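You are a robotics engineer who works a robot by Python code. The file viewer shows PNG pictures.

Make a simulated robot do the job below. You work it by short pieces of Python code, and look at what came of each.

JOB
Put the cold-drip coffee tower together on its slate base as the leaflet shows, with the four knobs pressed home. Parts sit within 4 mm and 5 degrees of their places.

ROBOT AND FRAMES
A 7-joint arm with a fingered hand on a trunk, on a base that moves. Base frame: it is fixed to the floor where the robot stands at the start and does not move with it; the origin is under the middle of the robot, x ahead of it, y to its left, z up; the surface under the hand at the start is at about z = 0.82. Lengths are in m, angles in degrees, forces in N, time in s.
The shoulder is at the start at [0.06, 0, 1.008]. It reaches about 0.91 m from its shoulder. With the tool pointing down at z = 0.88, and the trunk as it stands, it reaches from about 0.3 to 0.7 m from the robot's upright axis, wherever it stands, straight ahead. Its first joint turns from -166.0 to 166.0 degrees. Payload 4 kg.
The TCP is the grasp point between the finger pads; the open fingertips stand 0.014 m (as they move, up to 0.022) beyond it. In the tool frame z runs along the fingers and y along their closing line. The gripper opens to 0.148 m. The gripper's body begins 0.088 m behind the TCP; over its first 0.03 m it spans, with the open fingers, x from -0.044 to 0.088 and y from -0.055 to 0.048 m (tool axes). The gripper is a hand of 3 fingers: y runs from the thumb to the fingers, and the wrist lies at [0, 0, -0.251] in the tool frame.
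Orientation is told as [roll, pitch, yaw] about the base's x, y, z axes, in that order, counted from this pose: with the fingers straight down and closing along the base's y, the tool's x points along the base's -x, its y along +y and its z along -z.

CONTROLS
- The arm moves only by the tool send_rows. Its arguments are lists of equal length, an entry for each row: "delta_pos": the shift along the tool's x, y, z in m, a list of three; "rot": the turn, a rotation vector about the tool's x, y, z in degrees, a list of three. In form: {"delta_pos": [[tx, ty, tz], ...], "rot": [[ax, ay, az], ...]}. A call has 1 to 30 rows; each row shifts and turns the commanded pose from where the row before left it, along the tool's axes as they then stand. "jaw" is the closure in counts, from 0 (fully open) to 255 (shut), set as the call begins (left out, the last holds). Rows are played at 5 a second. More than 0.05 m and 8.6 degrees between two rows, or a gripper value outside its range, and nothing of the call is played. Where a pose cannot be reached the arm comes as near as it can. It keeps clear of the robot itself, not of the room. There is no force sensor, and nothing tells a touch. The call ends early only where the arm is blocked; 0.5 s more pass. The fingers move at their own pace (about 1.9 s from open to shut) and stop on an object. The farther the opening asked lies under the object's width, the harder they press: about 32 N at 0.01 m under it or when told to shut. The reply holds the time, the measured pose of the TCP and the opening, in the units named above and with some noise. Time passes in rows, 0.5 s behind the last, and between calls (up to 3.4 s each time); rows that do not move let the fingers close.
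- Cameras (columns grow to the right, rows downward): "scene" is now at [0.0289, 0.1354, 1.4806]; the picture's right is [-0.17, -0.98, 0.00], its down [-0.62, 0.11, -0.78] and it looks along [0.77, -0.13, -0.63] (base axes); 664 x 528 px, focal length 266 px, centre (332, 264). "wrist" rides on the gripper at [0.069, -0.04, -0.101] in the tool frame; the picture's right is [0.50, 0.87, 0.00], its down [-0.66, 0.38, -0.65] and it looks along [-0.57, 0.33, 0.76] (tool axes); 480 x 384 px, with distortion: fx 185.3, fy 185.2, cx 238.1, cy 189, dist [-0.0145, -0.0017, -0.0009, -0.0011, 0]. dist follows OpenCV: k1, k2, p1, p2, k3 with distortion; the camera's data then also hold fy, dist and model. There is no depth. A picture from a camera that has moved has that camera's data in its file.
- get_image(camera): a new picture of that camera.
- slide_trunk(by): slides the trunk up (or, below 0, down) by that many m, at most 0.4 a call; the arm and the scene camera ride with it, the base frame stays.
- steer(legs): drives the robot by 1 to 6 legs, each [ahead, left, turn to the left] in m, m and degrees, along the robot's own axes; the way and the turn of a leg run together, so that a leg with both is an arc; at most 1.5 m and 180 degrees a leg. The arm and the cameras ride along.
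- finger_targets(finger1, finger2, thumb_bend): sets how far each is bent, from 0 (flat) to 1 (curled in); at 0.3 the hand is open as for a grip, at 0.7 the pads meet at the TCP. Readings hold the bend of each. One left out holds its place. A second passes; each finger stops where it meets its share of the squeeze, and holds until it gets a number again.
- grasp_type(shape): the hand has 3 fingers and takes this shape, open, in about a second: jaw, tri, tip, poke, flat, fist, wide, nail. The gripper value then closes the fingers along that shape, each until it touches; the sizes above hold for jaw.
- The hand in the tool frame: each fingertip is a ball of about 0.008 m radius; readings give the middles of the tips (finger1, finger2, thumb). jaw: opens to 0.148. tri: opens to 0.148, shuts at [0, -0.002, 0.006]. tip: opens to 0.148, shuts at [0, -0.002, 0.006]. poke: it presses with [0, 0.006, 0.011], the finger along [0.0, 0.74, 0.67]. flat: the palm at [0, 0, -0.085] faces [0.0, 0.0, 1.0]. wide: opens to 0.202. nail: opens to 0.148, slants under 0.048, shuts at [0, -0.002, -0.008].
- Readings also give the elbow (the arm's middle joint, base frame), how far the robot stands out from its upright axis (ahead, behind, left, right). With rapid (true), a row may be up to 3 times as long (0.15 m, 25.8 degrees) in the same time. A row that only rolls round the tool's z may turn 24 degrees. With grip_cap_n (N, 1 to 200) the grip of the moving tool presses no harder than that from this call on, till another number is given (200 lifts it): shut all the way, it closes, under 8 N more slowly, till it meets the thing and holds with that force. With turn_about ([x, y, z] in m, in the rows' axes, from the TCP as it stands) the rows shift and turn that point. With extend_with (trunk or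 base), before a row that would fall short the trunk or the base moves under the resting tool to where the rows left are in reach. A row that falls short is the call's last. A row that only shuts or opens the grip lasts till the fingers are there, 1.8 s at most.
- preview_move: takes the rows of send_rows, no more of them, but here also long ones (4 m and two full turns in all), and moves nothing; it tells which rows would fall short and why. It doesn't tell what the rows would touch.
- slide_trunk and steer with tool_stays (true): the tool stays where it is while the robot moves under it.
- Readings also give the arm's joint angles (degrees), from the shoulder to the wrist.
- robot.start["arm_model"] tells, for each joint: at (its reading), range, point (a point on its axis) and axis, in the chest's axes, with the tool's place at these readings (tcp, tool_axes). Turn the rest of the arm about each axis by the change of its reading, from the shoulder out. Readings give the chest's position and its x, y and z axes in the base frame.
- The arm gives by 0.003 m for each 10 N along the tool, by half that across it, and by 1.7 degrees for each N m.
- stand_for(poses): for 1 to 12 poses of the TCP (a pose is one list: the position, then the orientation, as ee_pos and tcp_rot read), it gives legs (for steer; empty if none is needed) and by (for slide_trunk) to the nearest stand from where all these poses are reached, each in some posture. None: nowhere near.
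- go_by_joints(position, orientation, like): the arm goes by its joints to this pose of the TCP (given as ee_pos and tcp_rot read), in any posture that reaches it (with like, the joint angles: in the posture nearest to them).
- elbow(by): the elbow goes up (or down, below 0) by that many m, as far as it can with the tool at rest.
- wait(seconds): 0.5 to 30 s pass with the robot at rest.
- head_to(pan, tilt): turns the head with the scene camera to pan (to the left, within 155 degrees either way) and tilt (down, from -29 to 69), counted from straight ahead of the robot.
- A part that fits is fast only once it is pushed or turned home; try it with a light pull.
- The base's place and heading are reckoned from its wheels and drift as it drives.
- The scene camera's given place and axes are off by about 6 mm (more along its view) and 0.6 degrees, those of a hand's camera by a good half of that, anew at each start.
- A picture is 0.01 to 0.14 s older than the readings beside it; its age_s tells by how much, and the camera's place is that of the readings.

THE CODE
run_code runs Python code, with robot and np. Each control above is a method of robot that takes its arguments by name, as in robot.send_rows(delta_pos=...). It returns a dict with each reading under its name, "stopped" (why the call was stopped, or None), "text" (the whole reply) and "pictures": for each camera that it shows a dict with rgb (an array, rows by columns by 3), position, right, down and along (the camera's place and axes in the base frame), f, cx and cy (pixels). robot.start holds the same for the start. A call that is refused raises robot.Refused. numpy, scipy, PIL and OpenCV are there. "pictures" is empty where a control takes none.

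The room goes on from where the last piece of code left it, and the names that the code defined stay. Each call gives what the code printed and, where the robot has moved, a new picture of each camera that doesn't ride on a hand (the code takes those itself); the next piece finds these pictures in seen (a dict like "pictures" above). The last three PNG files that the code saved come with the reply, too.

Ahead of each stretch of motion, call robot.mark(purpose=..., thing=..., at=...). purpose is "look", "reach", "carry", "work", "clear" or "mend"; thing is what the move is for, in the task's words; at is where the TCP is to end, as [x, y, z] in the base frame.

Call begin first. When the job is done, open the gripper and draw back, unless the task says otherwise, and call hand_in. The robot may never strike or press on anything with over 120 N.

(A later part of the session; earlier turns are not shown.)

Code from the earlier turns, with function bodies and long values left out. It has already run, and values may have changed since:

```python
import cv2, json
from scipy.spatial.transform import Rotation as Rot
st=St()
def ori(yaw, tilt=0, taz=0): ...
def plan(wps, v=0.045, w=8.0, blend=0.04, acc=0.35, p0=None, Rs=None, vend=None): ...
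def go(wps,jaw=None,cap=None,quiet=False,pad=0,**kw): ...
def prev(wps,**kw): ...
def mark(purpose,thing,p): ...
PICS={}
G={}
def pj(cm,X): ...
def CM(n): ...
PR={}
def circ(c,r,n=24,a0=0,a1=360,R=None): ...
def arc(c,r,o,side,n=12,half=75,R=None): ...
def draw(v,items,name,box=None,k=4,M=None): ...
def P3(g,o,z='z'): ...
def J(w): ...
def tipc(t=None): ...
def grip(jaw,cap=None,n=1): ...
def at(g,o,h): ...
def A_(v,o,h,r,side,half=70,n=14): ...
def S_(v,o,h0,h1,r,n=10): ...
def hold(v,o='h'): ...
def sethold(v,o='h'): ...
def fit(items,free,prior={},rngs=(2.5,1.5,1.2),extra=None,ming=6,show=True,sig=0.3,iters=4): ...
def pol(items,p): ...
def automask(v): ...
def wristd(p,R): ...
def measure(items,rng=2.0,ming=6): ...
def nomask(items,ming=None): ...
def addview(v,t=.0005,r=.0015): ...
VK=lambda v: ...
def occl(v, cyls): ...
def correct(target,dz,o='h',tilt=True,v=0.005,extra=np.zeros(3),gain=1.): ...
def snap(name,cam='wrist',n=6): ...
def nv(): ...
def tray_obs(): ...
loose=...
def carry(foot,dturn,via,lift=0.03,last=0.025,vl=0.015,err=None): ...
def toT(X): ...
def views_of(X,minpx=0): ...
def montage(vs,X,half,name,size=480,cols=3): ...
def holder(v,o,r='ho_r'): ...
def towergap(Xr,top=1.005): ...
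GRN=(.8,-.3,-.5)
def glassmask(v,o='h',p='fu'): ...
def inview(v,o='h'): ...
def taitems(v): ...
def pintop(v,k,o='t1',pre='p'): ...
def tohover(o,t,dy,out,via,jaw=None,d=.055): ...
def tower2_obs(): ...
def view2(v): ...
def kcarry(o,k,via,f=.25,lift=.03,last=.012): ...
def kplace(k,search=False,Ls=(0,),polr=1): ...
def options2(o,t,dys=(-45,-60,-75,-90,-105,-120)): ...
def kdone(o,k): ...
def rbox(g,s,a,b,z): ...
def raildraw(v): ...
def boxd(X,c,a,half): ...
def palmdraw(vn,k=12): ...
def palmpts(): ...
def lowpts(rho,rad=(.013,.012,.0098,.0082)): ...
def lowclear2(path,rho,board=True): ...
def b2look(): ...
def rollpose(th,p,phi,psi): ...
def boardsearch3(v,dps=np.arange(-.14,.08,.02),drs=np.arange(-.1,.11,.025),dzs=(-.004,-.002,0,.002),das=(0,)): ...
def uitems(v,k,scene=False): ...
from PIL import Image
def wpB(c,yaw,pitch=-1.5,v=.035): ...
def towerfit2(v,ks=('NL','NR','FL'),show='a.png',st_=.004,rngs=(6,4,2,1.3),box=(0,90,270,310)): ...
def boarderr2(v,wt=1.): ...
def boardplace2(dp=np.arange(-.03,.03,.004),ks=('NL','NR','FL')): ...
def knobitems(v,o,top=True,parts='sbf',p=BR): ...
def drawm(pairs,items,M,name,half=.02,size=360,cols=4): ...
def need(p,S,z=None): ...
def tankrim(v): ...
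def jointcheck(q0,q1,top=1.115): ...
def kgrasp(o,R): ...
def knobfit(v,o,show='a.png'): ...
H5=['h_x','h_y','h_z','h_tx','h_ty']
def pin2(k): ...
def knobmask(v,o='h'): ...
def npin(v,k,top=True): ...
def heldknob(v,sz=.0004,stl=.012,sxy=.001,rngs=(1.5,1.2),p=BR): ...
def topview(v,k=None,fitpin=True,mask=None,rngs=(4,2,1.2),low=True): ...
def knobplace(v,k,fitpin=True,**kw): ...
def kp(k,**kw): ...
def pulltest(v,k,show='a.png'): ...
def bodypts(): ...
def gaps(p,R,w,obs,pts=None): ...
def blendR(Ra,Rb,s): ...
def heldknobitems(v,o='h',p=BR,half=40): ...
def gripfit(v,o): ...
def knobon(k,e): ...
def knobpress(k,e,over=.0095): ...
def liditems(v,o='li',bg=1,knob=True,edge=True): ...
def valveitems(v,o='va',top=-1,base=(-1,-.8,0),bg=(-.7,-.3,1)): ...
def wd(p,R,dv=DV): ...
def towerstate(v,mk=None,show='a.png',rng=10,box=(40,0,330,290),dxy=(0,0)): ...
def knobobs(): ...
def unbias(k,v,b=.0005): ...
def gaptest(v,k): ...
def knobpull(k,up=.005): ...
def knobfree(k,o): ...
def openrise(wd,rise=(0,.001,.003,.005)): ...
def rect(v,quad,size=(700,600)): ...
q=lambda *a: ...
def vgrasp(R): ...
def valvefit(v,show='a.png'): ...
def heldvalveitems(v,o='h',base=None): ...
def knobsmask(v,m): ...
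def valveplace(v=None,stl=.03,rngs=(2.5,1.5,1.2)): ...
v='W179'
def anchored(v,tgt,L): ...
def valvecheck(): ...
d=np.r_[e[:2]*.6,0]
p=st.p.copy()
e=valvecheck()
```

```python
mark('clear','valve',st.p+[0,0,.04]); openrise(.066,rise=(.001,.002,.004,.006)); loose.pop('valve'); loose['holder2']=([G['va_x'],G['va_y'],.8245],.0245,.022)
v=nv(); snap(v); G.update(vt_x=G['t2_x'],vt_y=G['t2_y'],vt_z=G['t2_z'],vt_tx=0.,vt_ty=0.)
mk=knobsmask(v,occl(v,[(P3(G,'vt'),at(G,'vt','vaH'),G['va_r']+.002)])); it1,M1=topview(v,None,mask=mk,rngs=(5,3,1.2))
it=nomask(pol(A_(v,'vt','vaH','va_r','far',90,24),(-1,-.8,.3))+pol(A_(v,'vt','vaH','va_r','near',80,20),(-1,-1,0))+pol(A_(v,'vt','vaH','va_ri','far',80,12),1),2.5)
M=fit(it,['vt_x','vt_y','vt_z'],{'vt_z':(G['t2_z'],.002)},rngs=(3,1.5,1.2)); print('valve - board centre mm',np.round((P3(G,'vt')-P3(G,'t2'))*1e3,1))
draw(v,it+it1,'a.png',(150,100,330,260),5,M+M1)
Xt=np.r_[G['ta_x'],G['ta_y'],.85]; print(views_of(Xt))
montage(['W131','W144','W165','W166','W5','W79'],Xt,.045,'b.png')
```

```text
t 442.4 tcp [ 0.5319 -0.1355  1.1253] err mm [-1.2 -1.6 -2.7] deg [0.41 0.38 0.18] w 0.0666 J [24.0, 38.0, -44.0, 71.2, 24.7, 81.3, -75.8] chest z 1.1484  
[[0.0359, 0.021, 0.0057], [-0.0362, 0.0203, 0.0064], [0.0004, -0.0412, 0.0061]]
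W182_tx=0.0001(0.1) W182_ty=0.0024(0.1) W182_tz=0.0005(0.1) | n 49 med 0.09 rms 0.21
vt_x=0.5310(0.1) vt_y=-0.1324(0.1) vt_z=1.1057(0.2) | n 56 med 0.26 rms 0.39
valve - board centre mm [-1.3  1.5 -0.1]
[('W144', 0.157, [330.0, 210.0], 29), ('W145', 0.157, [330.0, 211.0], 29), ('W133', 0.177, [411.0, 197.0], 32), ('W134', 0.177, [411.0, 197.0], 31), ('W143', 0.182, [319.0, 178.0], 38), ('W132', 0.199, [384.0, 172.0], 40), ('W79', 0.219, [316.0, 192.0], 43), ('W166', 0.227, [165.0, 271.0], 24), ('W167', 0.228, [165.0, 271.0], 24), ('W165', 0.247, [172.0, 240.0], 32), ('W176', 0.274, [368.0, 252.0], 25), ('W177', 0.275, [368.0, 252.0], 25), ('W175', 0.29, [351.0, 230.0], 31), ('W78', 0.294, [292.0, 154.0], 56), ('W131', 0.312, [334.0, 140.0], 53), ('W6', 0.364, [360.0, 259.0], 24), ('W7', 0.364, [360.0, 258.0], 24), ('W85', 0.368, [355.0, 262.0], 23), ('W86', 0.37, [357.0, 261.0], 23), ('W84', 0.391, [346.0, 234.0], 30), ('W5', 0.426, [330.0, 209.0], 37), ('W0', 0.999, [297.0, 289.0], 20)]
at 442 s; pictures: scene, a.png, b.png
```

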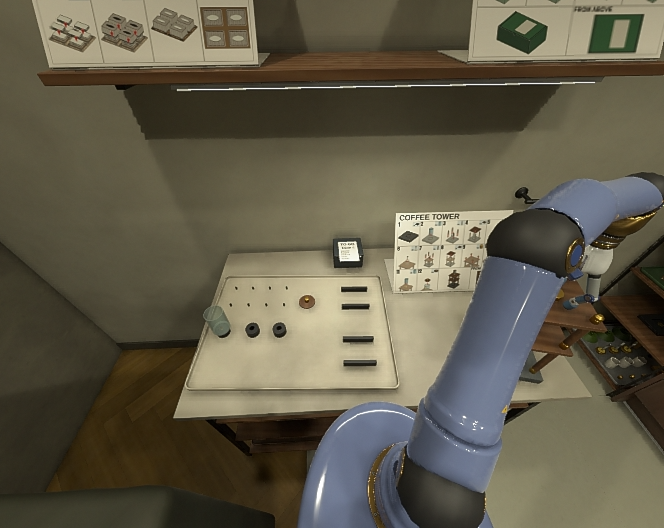

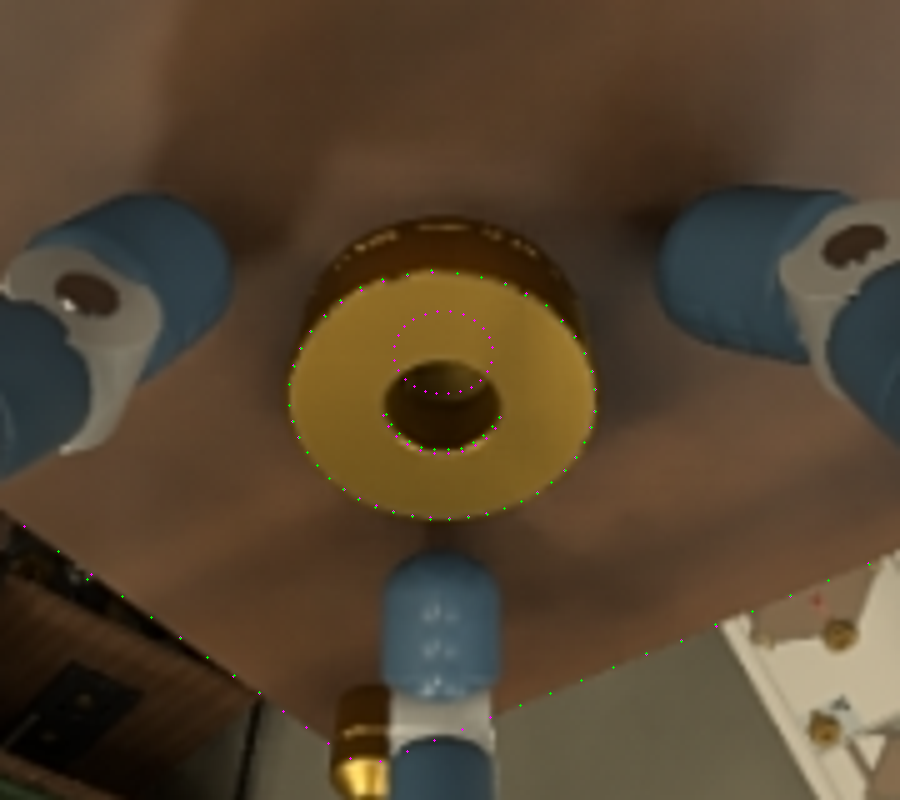

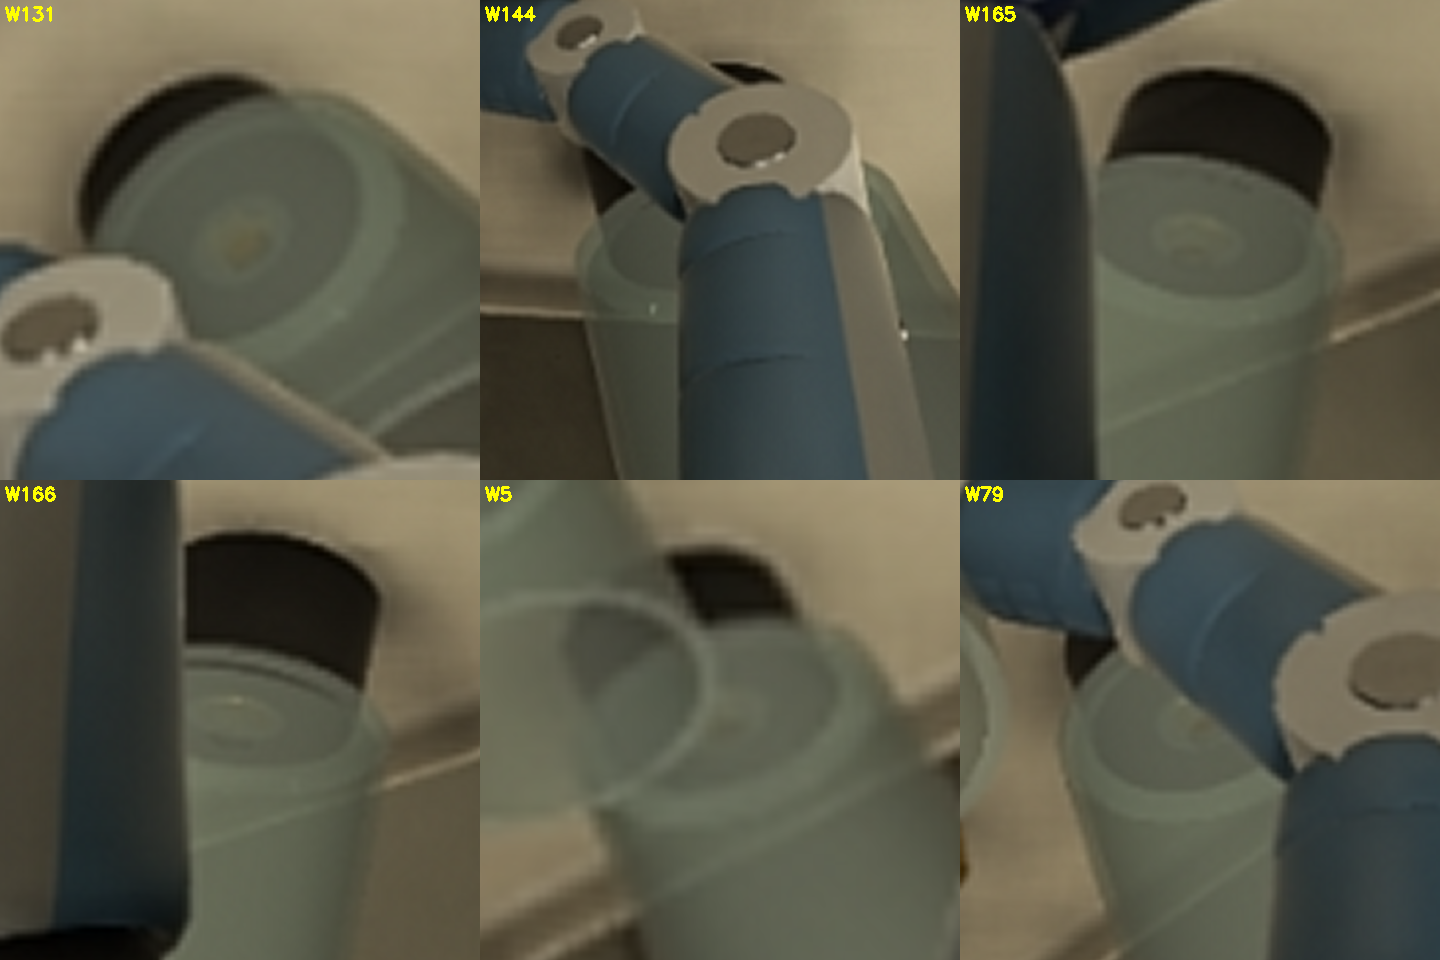

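```python
G.update(vt_x=G['t2_x']-.001,vt_y=G['t2_y']+.0012,vt_z=G['t2_z'])
top=G['ta_z']+G['taH']; G['hz3']=.85
TV=['W131','W165','W166','W79','W144']; its=[]
for v_ in TV:
    automask(v_); its+=pol(A_(v_,'ta',0.,'ta_rd','near',35,12),-1)+pol([(v_,lambda g,c:arc(np.array([g['ta_x'],g['ta_y'],g['hz3']]),g['ho_r'],c,'far',16,80))],1)+pol(holder(v_,'ta'),1)
g0=dict(G); M=fit(its,['ta_z','hz3','ta_x','ta_y'],{},rngs=(3,2,1.2),ming=2.5)
drawm([(v_,P3(G,'ta')) for v_ in TV],its,M,'a.png',half=.04,size=480,cols=3)
print(G['ta_z'],G['hz3'],top)
```

```text
ta_z=0.8513(0.1) hz3=0.8495(0.2) ta_x=0.6430(0.1) ta_y=0.7591(0.1) | n 71 med 0.18 rms 0.26
0.8513155937381334 0.8495466322457581 0.9375589104476476
at 442 s; pictures: a.png
```

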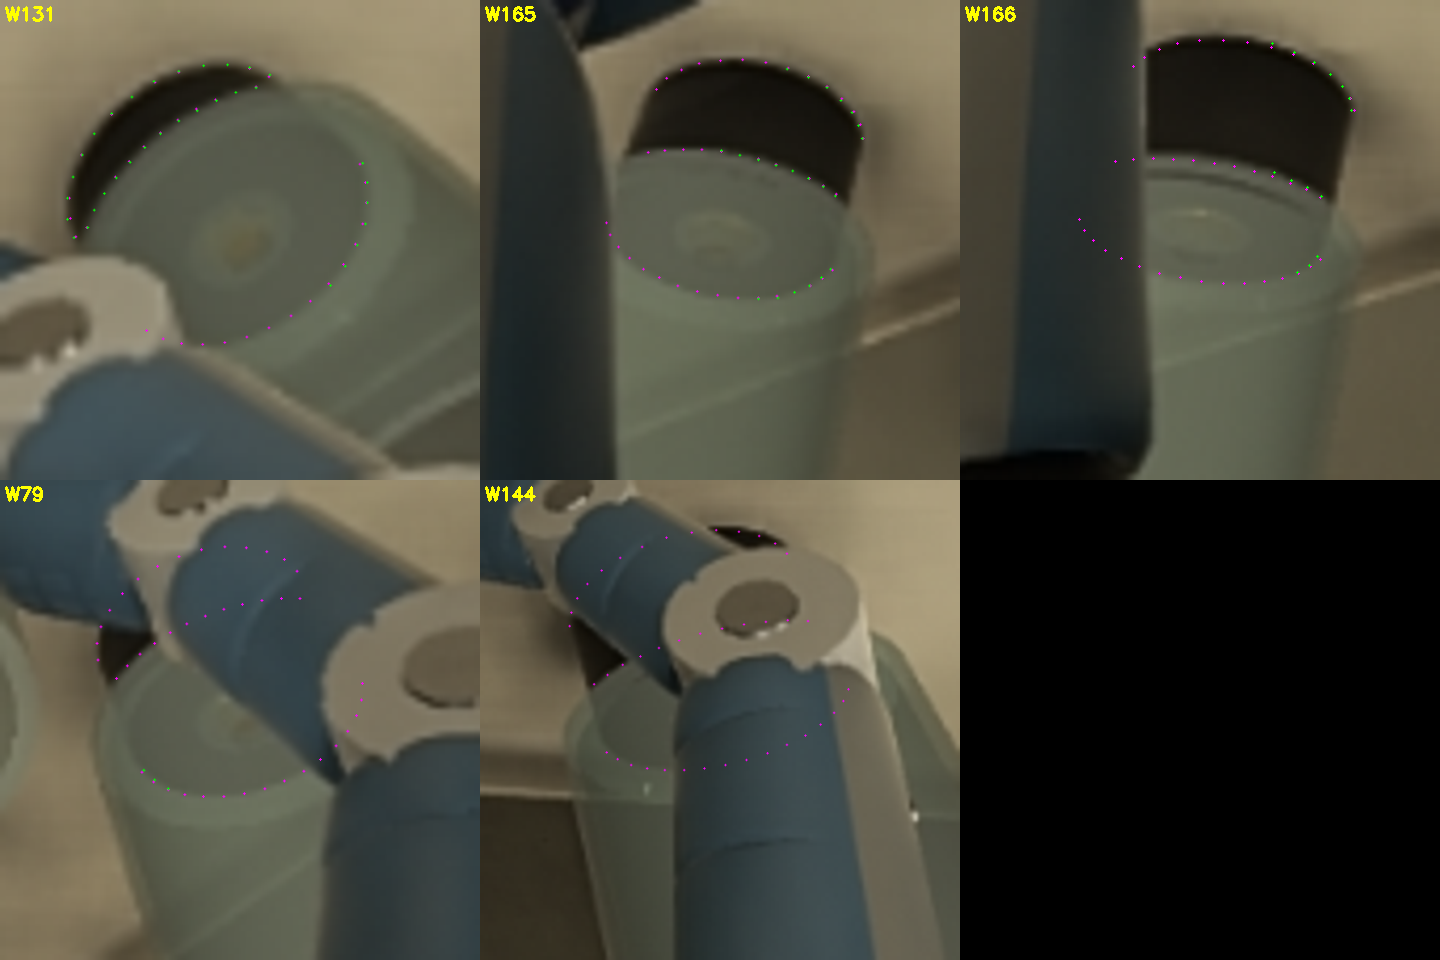

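```python
G['ta_z']=.8508; TD_=.016
def tgrasp(R): return at(G,'ta','taH')-[0,0,TD_]-R@np.array([0,0,.006])
R=ori(17,5,47); pg=tgrasp(R); ph=pg+[0,0,.042]; print(wristd(pg,R),wristd(ph,R))
wps=[(st.p+[0,0,.04],None,.016),(np.array([.54,.10,1.18]),blendR(st.R,R,.3)),(np.array([.625,.68,1.02]),R),(ph,R,.02)]
path=plan(wps,blend=.022); print(len(path),max(wristd(p,R_) for p,R_ in path)); r_=prev(wps,blend=.022)
vob=[('valve',P3(G,'vt'),.0167,.0215)]
cl={n:round(min(gaps(p,R_,.07,knobobs()+tray_obs()+vob)[n] for p,R_ in path)*1e3) for n in('nNL','nFL','nFR','nNR','tank','valve')}; print(cl, gaps(pg,R,.078,tray_obs())['tank'],gaps(pg,R,.053,tray_obs())['tank'])
assert 'every row is in reach' in r_['text'] and min(cl.values())>3
mark('reach','tall glass',pg)
go(wps,blend=.022,cap=10,jaw=J(.078))
def tankfit(v,show='a.png'):
    automask(v); it=pol(A_(v,'ta','taH','ta_r','near',60,18),-1)+pol(A_(v,'ta','taH','ta_ri','near',65,18),1)+pol(A_(v,'ta','taH','ta_ri','far',80,20),1)+A_(v,'ta','taH','ta_r','far',85,20)+pol(S_(v,'ta',.004,'taH','ta_r'),1)
    X0=P3(G,'ta').copy(); M=fit(it,['ta_x','ta_y'],{},rngs=(3,2,1.2),ming=2.5,show=True)
    c,rho=tipc(); P=PICS[v]; tc=P['tcp']+P['tR']@c
    print('tank',P3(G,'ta'),'moved',np.round((P3(G,'ta')-X0)*1e3,1),'rim - tips centre mm',np.round((at(G,'ta','taH')-tc)*1e3,1),'rho %.4f'%rho)
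    if show: draw(v,it,show,(130,50,350,280),4,M)
v=nv(); snap(v); print(v); tankfit(v)
```

```text
0.6443069620795118 0.6475702008308724
28 0.6475702008308724
28 rows: every row is in reach
fingertips at the last pose, as now bent (base frame): [[0.836, 0.493, 0.965], [0.907, 0.488, 0.971], [0.867, 0.429, 0.965]]
{'nNL': 30, 'nFL': 41, 'nFR': 28, 'nNR': 34, 'tank': 17, 'valve': 10} 0.0067771287517654905 -0.0056753017812852455
t 448.5 tcp [0.6352 0.7598 0.975 ] err mm [-7.4  1.1  5.5] deg [0.6  0.42 0.05] w 0.0776 J [-48.9, 63.1, -3.7, 41.5, 4.3, 70.3, -60.9] chest z 1.1497  
W183
ta_x=0.6439(0.0) ta_y=0.7594(0.0) | n 84 med 0.23 rms 0.18
tank [0.6439 0.7594 0.8508] moved [1.  0.3 0. ] rim - tips centre mm [  8.7  -0.3 -31.6] rho 0.0463
at 448 s; pictures: scene, a.png
```

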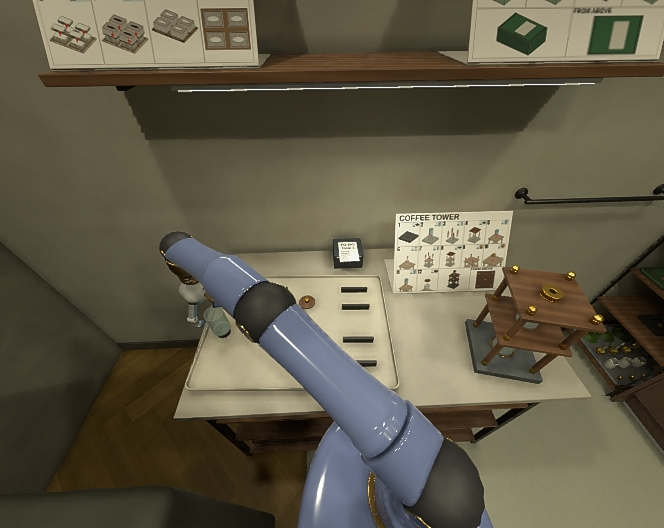

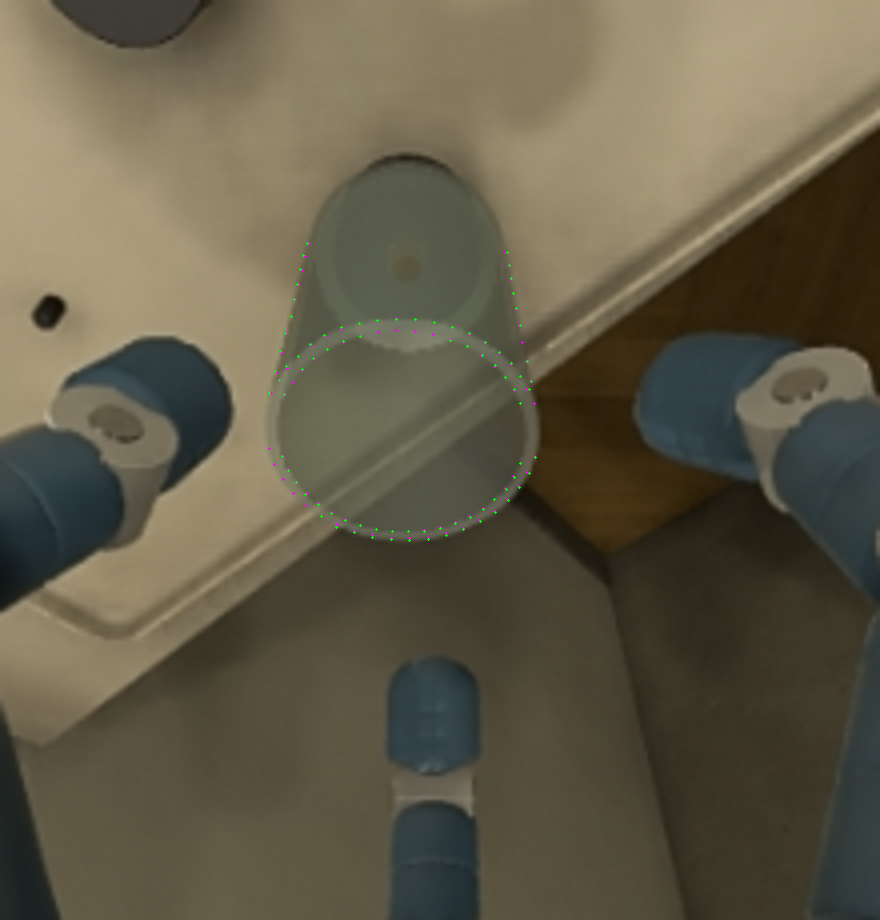

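```python
st.R=Rot.from_rotvec(np.radians([.5,.35,.2])).as_matrix()@st.R; st.p=st.mp.copy()
R=ori(17,5,47); pg=tgrasp(R); print(wristd(pg,R))
go([(pg+[0,0,.03],R,.012),(pg,R,.01)],acc=.5,blend=.004)
v=nv(); snap(v); print(v); tankfit(v)
```

```text
0.6452582592835401
t 450.1 tcp [0.6456 0.7584 0.926 ] err mm [ 2.1 -0.6 -1.5] deg [0.08 0.06 0.01] w 0.0776 J [-48.4, 68.6, -3.7, 39.2, 3.7, 67.3, -61.1] chest z 1.1497  
W184
ta_x=0.6443(0.0) ta_y=0.7589(0.0) | n 81 med 0.22 rms 0.19
tank [0.6443 0.7589 0.8508] moved [ 0.3 -0.6  0. ] rim - tips centre mm [-1.1 -0.  17.6] rho 0.0463
at 450 s; pictures: scene, a.png
```

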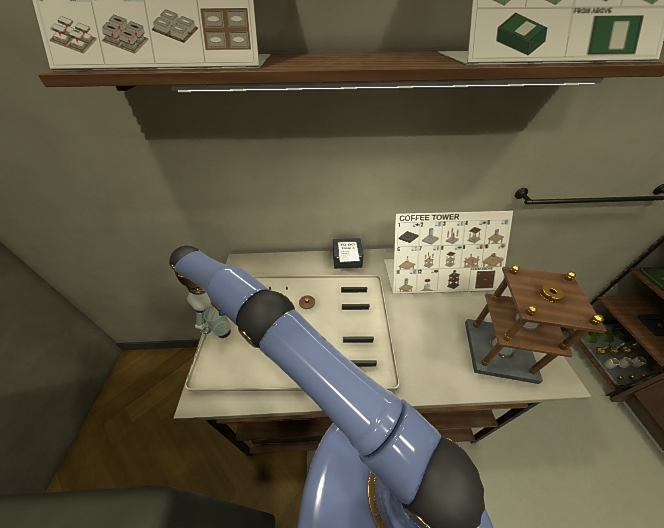

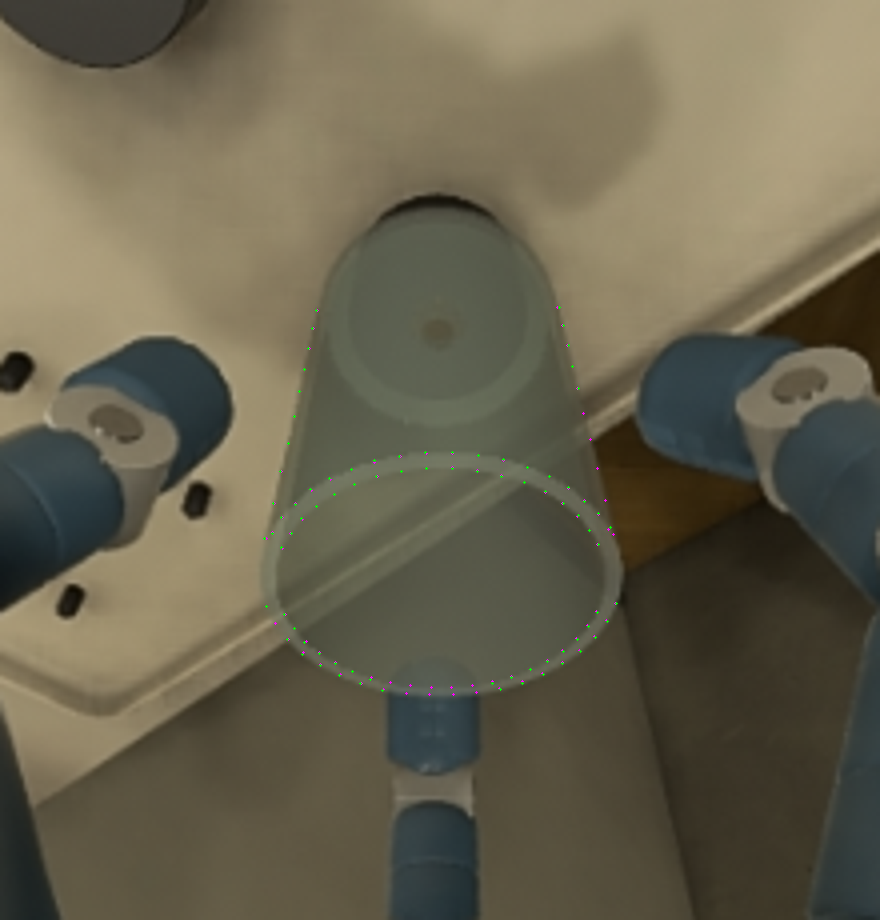

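```python
grip(255,cap=10,n=2)
v=nv(); snap(v); print(v)
def heldtankitems(v,o='h',bg=None):
    it=pol(A_(v,o,'taH','ta_r','near',45,16),-1)+pol(A_(v,o,'taH','ta_ri','near',55,16),1)+pol(A_(v,o,'taH','ta_ri','far',80,20),1)+A_(v,o,'taH','ta_r','far',80,20)
    it+=pol(A_(v,o,'ta_f','ta_ri','far',55,14),-1)+pol(A_(v,o,0.,'ta_rd','near',80,22),bg)
    return nomask(it,2.)
for a in('x','y','z','tx','ty'): G['h_'+a]=G['ta_'+a]
# calibrate the shape on the free-standing glass
its=heldtankitems('W184','ta')+heldtankitems('W183','ta'); 
for v_ in('W183','W184'): addview(v_,.001,.001)
M=fit(its,['ta_f','ta_rd','ta_r','ta_ri']+[v_+'_t'+a for v_ in('W183','W184') for a in 'xyz'],PR,rngs=(2,1.5,1.2)); draw('W184',its,'b.png',(170,90,310,240),6,M)
it=heldtankitems(v); M=fit(it,H5,{'h_z':(G['ta_z'],.001),'h_tx':(0,.03),'h_ty':(0,.03)},rngs=(2.5,1.5,1.2)); draw(v,it,'a.png',(170,90,310,240),6,M); hold(v)
```

```text
t 451.8 tcp [0.6456 0.7586 0.926 ] err mm [ 2.  -0.4 -1.5] deg [0.08 0.06 0.01] w 0.0536 J [-48.4, 68.6, -3.7, 39.1, 3.7, 67.3, -61.1] chest z 1.1497  
  tips [[0.0319, 0.0181, 0.0057], [-0.0291, 0.0171, 0.005], [-0.0004, -0.0329, 0.0061]] centre [0.0017 0.0015 0.0056] rho 0.0345 [0.55, 0.56, 0.56]
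W185
ta_f=0.0028(0.4) ta_rd=0.0292(0.2) ta_r=0.0292(0.1) ta_ri=0.0266(0.1) W183_tx=0.0002(0.3) W183_ty=-0.0007(0.3) W183_tz=0.0001(0.5) W184_tx=-0.0002(0.2) W184_ty=-0.0003(0.3) W184_tz=0.0002(0.3) | n 196 med 0.10 rms 0.22
h_x=0.6445(0.1) h_y=0.7604(0.1) h_z=0.8510(0.1) h_tx=-0.0104(1.0) h_ty=-0.0041(1.0) | n 99 med 0.09 rms 0.18
in hand: foot [ 0.0056 -0.0014  0.0747] axis [-0.0648  0.0441 -0.9969]
at 452 s; pictures: scene, b.png, a.png
```

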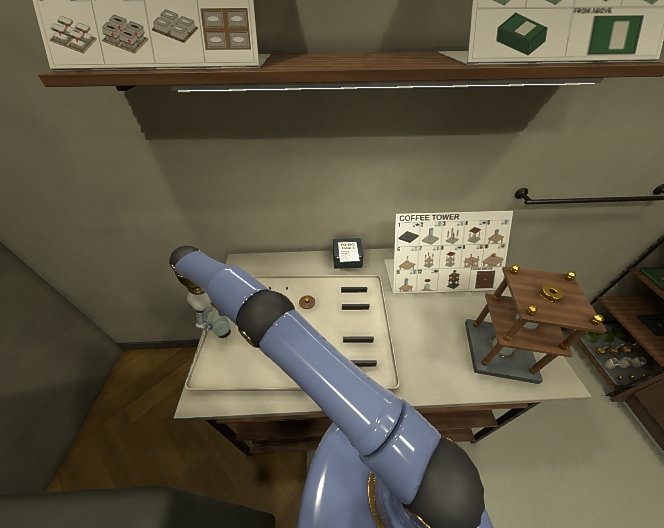

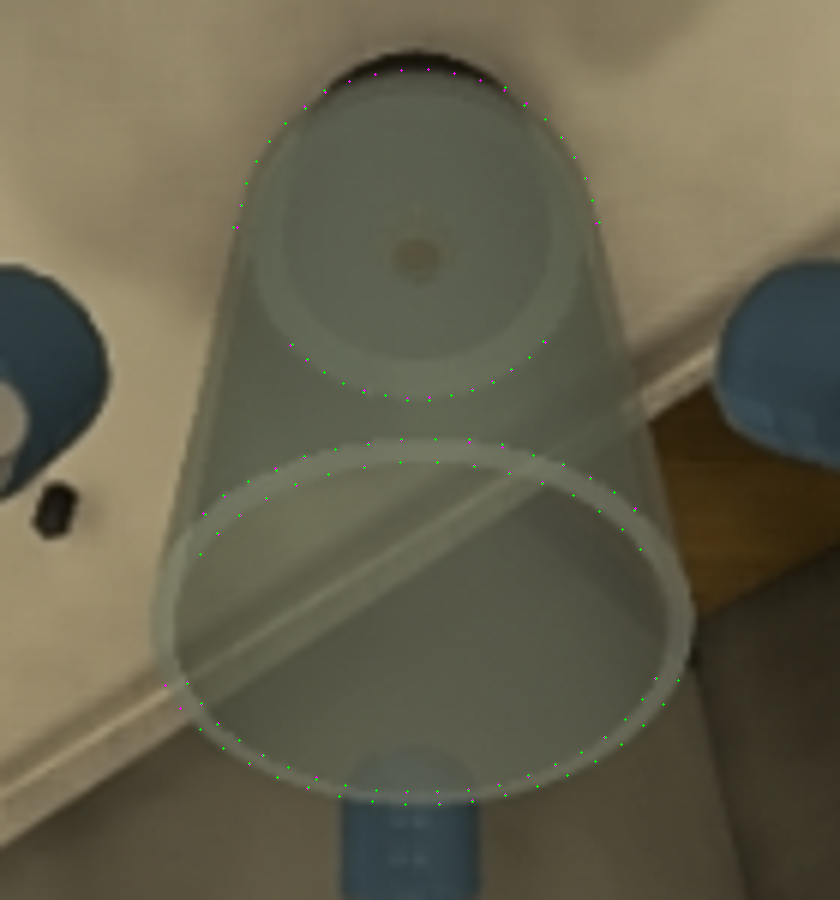

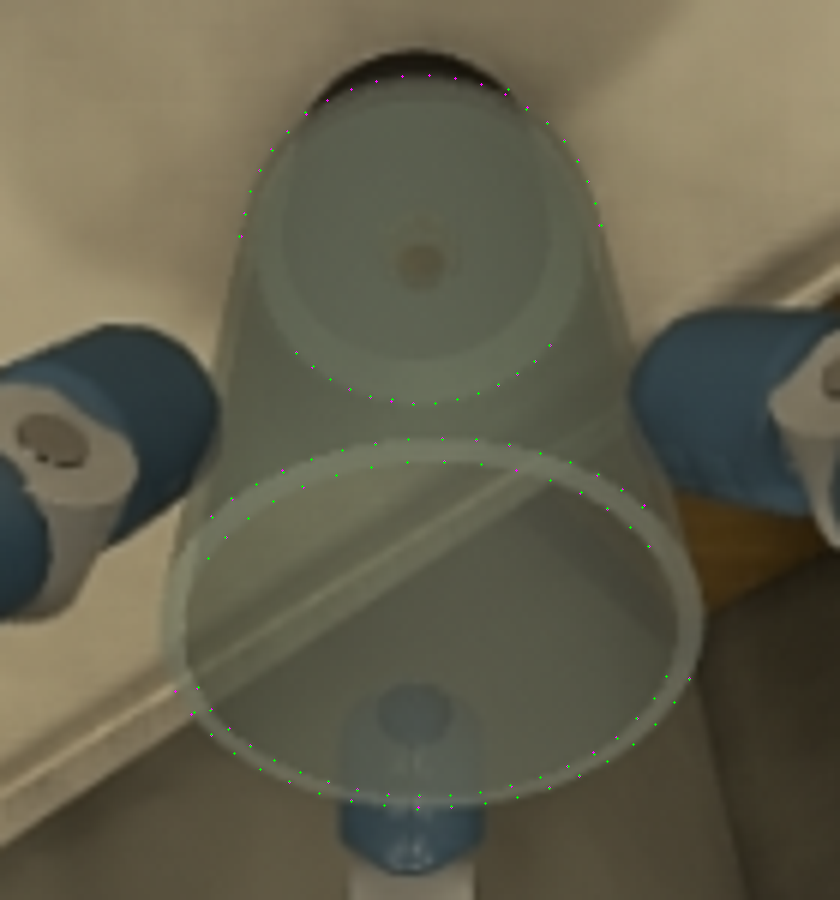

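```python
st.hp0,st.ha0=st.hp.copy(),st.ha.copy()
VT=at(G,'vt','vaH'); foot=VT+[0,0,.033]
wps=carry(foot,-97,[([.60,.58,.99],.15),([.54,.13,1.178],.7)],lift=.048,last=.014,vl=.012,err=np.array([0.001,0.,-.001]))
kw=dict(blend=.022,v=.04)
path=plan(wps,**kw)
print(len(path),[np.round((p+R_@st.hp-P3(G,'h'))*1e3).tolist() for p,R_ in path[:8]],[round(towergap(np.c_[[p+R_@st.hp-[0,0,.017]],[.007]],1.128)*1e3) for p,R_ in path],max(wristd(p,R_) for p,R_ in path))
r_=prev(wps,**kw)
assert 'every row is in reach' in r_['text']
mark('carry','tall glass',VT+[0,0,.077])
go(wps,**kw)
def tankplace(v=None,stl=.03,rngs=(3,2,1.2),bg=GRN,L=.01):
    v=v or nv()
    if v not in PICS: snap(v)
    for key in VK(v): G.pop(key,None)
    st.hp,st.ha=st.hp0.copy(),st.ha0.copy(); sethold(v); it=heldtankitems(v,bg=bg)
    M=fit(it,H5,{'h_z':(G['h_z'],.001),'h_tx':(G['h_tx'],stl),'h_ty':(G['h_ty'],stl)},rngs=rngs); hold(v); st.moved=np.linalg.norm(st.hp-st.hp0)
    mk=knobsmask(v,glassmask(v,'h','ta')); it1,M1=topview(v,None,mask=mk,rngs=(6,3,1.2)); inview(v)
    e=VT-at(G,'h',-L); print('bore - spout tip mm',np.round(e*1e3,1),'foot above valve %.1f'%((G['h_z']-VT[2])*1e3),'tilt',np.degrees([G['h_tx'],G['h_ty']]).round(2),'moved %.1f'%(st.moved*1e3))
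    vi=A_(v,'vt','vaH','va_r','near',180,36)+A_(v,'vt','vaH','va_ri','near',180,16)
    draw(v,it+it1,'a.png',(40,0,440,300),3,M+M1); draw(v,it+vi,'b.png',(170,75,310,240),6,M); return e
e=tankplace()
```

```text
max wrist dist 0.647
32 [[-1.0, 0.0, 6.0], [-1.0, 0.0, 14.0], [-1.0, 0.0, 26.0], [-2.0, -0.0, 37.0], [-2.0, -4.0, 46.0], [-9.0, -31.0, 65.0], [-17.0, -65.0, 82.0], [-25.0, -99.0, 99.0]] [799, 799, 799, 798, 794, 766, 732, 697, 662, 627, 592, 556, 520, 485, 449, 413, 378, 342, 307, 271, 235, 200, 166, 130, 93, 57, 27, 21, 19, 16, 9, 5] 0.6466832240202863
32 rows: every row is in reach
fingertips at the last pose, as now bent (base frame): [[0.471, -0.295, 1.235], [0.459, -0.353, 1.239], [0.415, -0.315, 1.233]]
t 458.3 tcp [ 0.5329 -0.1332  1.2406] err mm [ 4.2 -2.3 -2.3] deg [0.39 0.2  0.25] w 0.0533 J [24.7, 33.9, -48.4, 57.3, 26.4, 94.0, -74.2] chest z 1.1493  
t 459.0 tcp [ 0.5323 -0.1349  1.2308] err mm [ 3.7 -1.2 -0.6] deg [0.11 0.05 0.16] w 0.0533 J [24.0, 33.5, -48.3, 60.1, 26.0, 91.5, -74.7] chest z 1.1493  
h_x=0.5351(0.1) h_y=-0.1346(0.1) h_z=1.1553(0.1) h_tx=-0.0012(1.0) h_ty=-0.0025(1.0) | n 107 med 0.10 rms 0.24
in hand: foot [ 0.0046 -0.0008  0.075 ] axis [-0.0646  0.0422 -0.997 ]
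W186_tx=0.0001(0.3) W186_ty=0.0019(0.4) W186_tz=0.0007(0.2) | n 47 med 0.06 rms 0.10
bore - spout tip mm [ -4.   -0.1 -23.5] foot above valve 33.5 tilt [-0.12 -0.23] moved 1.1
at 459 s; pictures: scene, a.png, b.png
```

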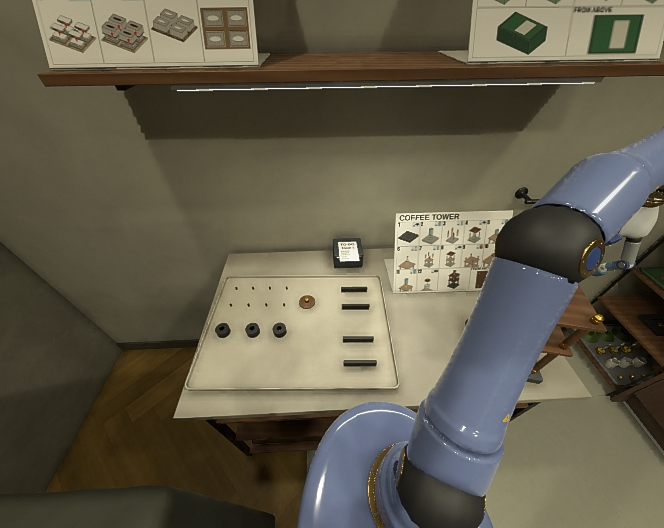

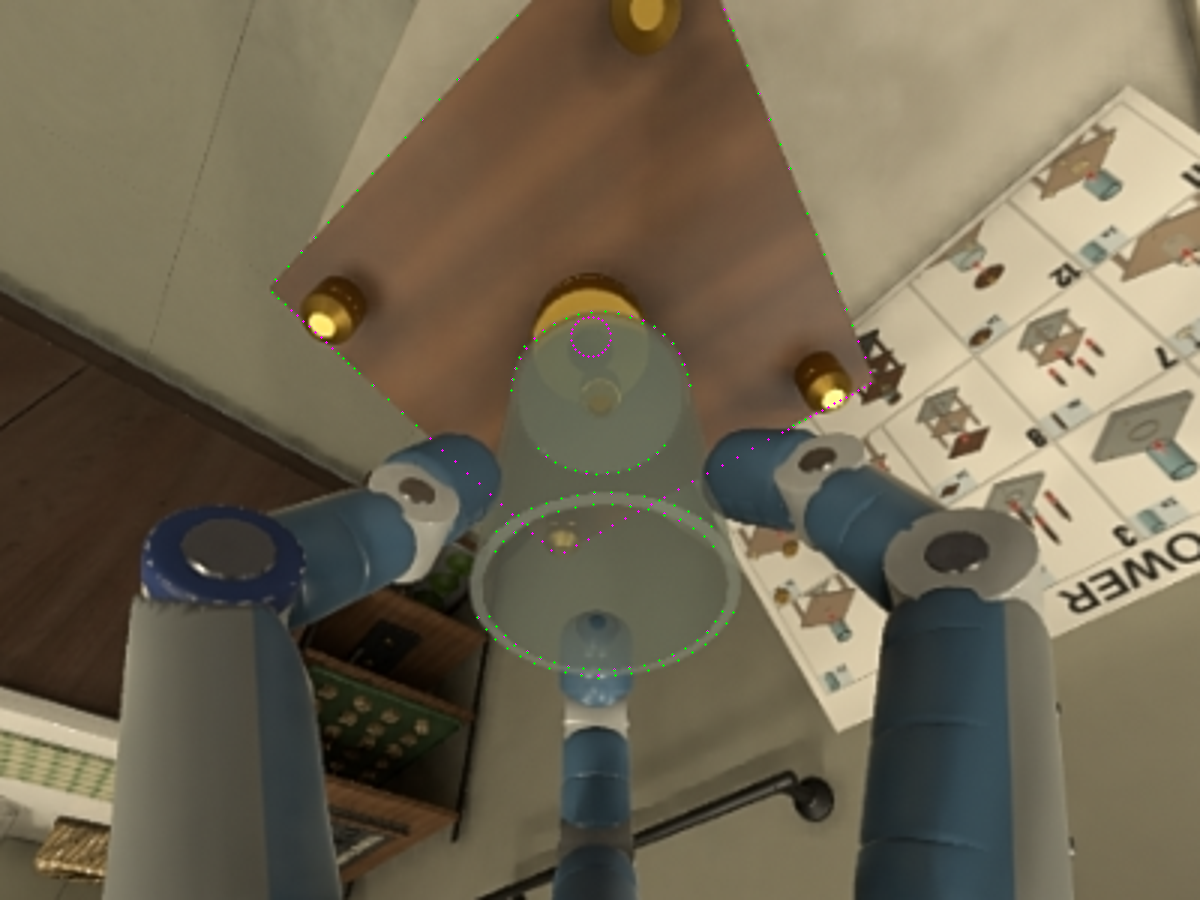

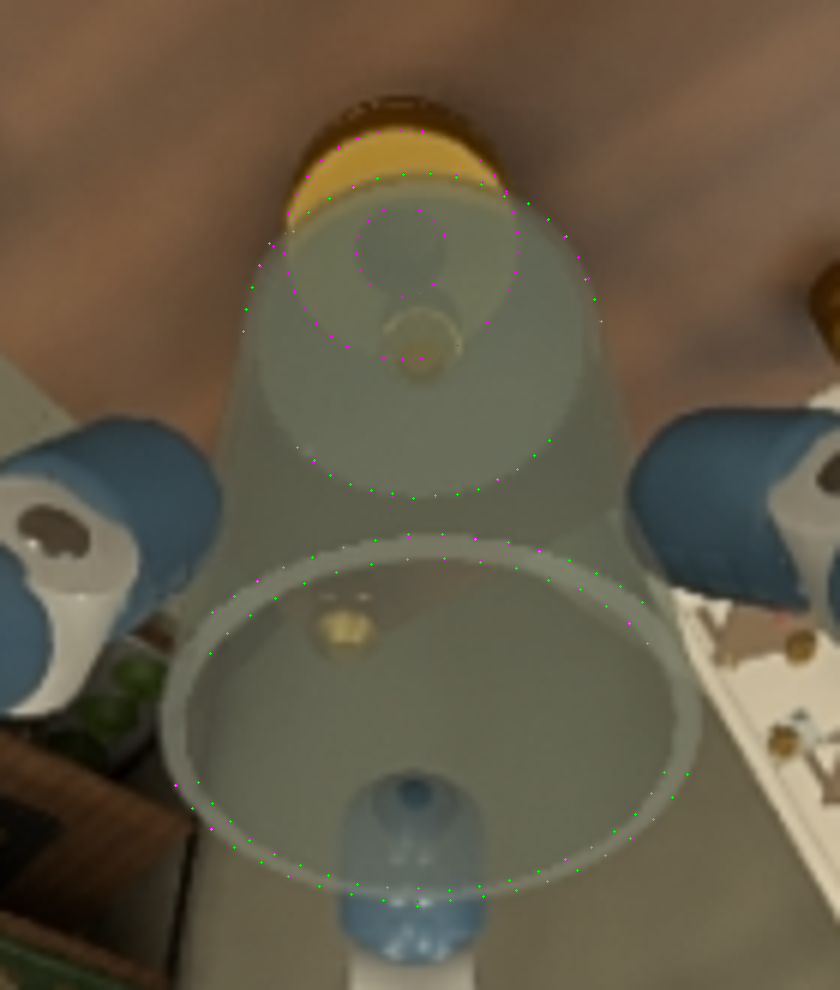

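```python
v='W186'; st.hp0,st.ha0=st.hp.copy(),st.ha.copy(); g_in={k:G[k] for k in H5}
Pv=snap('W186b',n=16) if False else PICS[v]
cmv=CM(v); box=(220,100,260,145); k_=20
a=np.array(Image.fromarray(Pv['rgb']).crop(box).resize((40*k_,45*k_),Image.BICUBIC)).astype(float); lo,hi=np.percentile(a[300:],2,axis=(0,1)),np.percentile(a[300:],99,axis=(0,1)); a=np.clip((a-lo)/(hi-lo)*255,0,255).astype(np.uint8); b=a.copy()
for L,c_ in((0,(255,0,0)),(.01,(0,255,0)),(.015,(0,255,255)),(.02,(255,0,255))):
    for p_ in pj(cmv,circ(at(G,'h',-L),.0063,24)[0]): cv2.circle(b,tuple(((p_-box[:2]+.5)*k_).astype(int)),2,c_,-1)
Image.fromarray(np.hstack([a,b])).save('a.png')
```

```text
at 459 s; pictures: a.png
```

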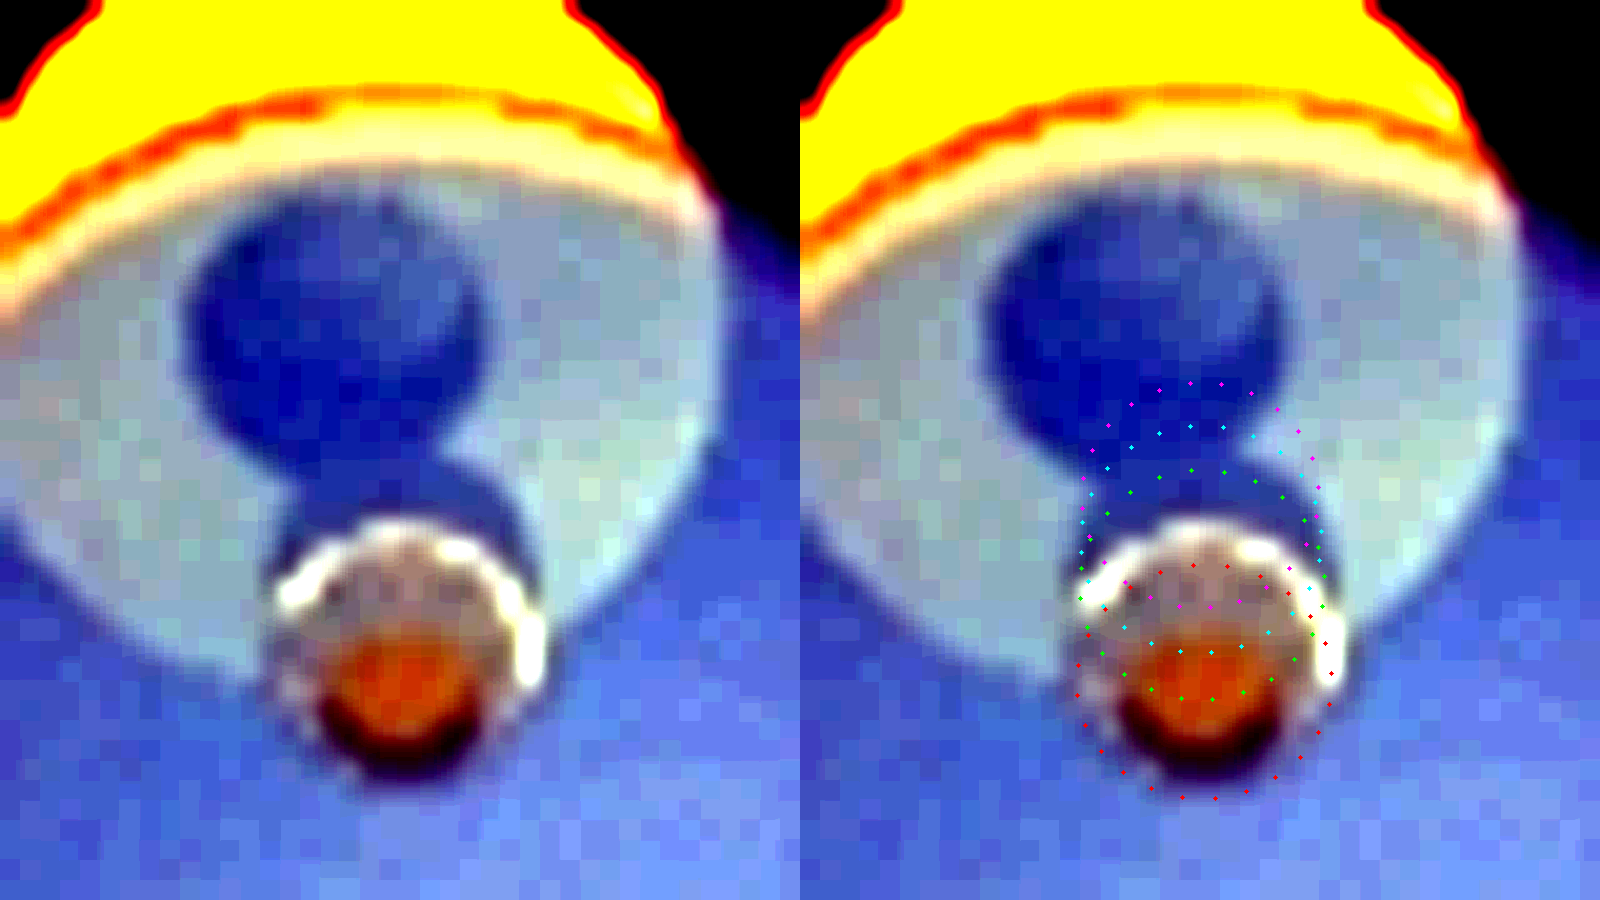

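```python
def valvethrough(v,bore=True,show=True):
    it=pol(A_(v,'vt','vaH','va_r','near',180,40),(-1,-1,0))
    if bore: it+=pol(A_(v,'vt','vaH','va_ri','near',120,16),(1,1,0))
    it=nomask(it,1.); p0=P3(G,'vt').copy(); M=fit(it,['vt_x','vt_y'],{},rngs=(1.5,1.2),ming=1.); print('valve - board centre',np.round((P3(G,'vt')-P3(G,'t2'))*1e3,1))
    sp=nomask(A_(v,'h',-.0115,.007,'near',90,12)+A_(v,'h',-.0035,.007,'near',90,12))
    if show: draw(v,it+sp,'c.png',(205,85,275,160),12,M)
valvethrough(v); VT=at(G,'vt','vaH'); print(VT-at(G,'h',-.011))
correct(VT,.0175,v=.006,gain=.85)
e=tankplace(); v='W%d'%max(int(x[1:]) for x in PICS if x[0]=='W'); vt0=P3(G,'vt').copy(); valvethrough(v,bore=False); print('through-glass error',np.round((at(G,'vt','vaH')-at(G,'h',-.011))*1e3,1))
```

```text
vt_x=0.5311(0.1) vt_y=-0.1326(0.1) | n 52 med 0.10 rms 0.25
valve - board centre [-1.2  1.3  0. ]
[-0.0042 -0.     -0.0225]
shift mm [ -3.5   0.  -17.5] turn deg 0.26
t 460.0 tcp [ 0.5297 -0.1347  1.2127] err mm [ 4.5 -1.2 -1.2] deg [ 0.03 -0.02  0.25] w 0.0533 J [21.4, 33.0, -50.2, 65.3, 26.1, 87.5, -76.0] chest z 1.1495  
h_x=0.5318(0.1) h_y=-0.1348(0.1) h_z=1.1377(0.1) h_tx=0.0011(1.0) h_ty=0.0047(0.9) | n 107 med 0.11 rms 0.19
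in hand: foot [ 0.0047 -0.0011  0.0748] axis [-0.0645  0.0444 -0.9969]
W187_tx=0.0002(0.3) W187_ty=0.0022(0.3) W187_tz=0.0008(0.2) | n 46 med 0.06 rms 0.18
bore - spout tip mm [-0.8 -0.  -6. ] foot above valve 16.0 tilt [0.1  0.21] moved 0.3
vt_x=0.5310(0.1) vt_y=-0.1326(0.1) | n 40 med 0.10 rms 0.17
valve - board centre [-1.3  1.3  0. ]
through-glass error [-0.9  0.  -5. ]
at 460 s; pictures: scene, a.png, b.png, c.png
```

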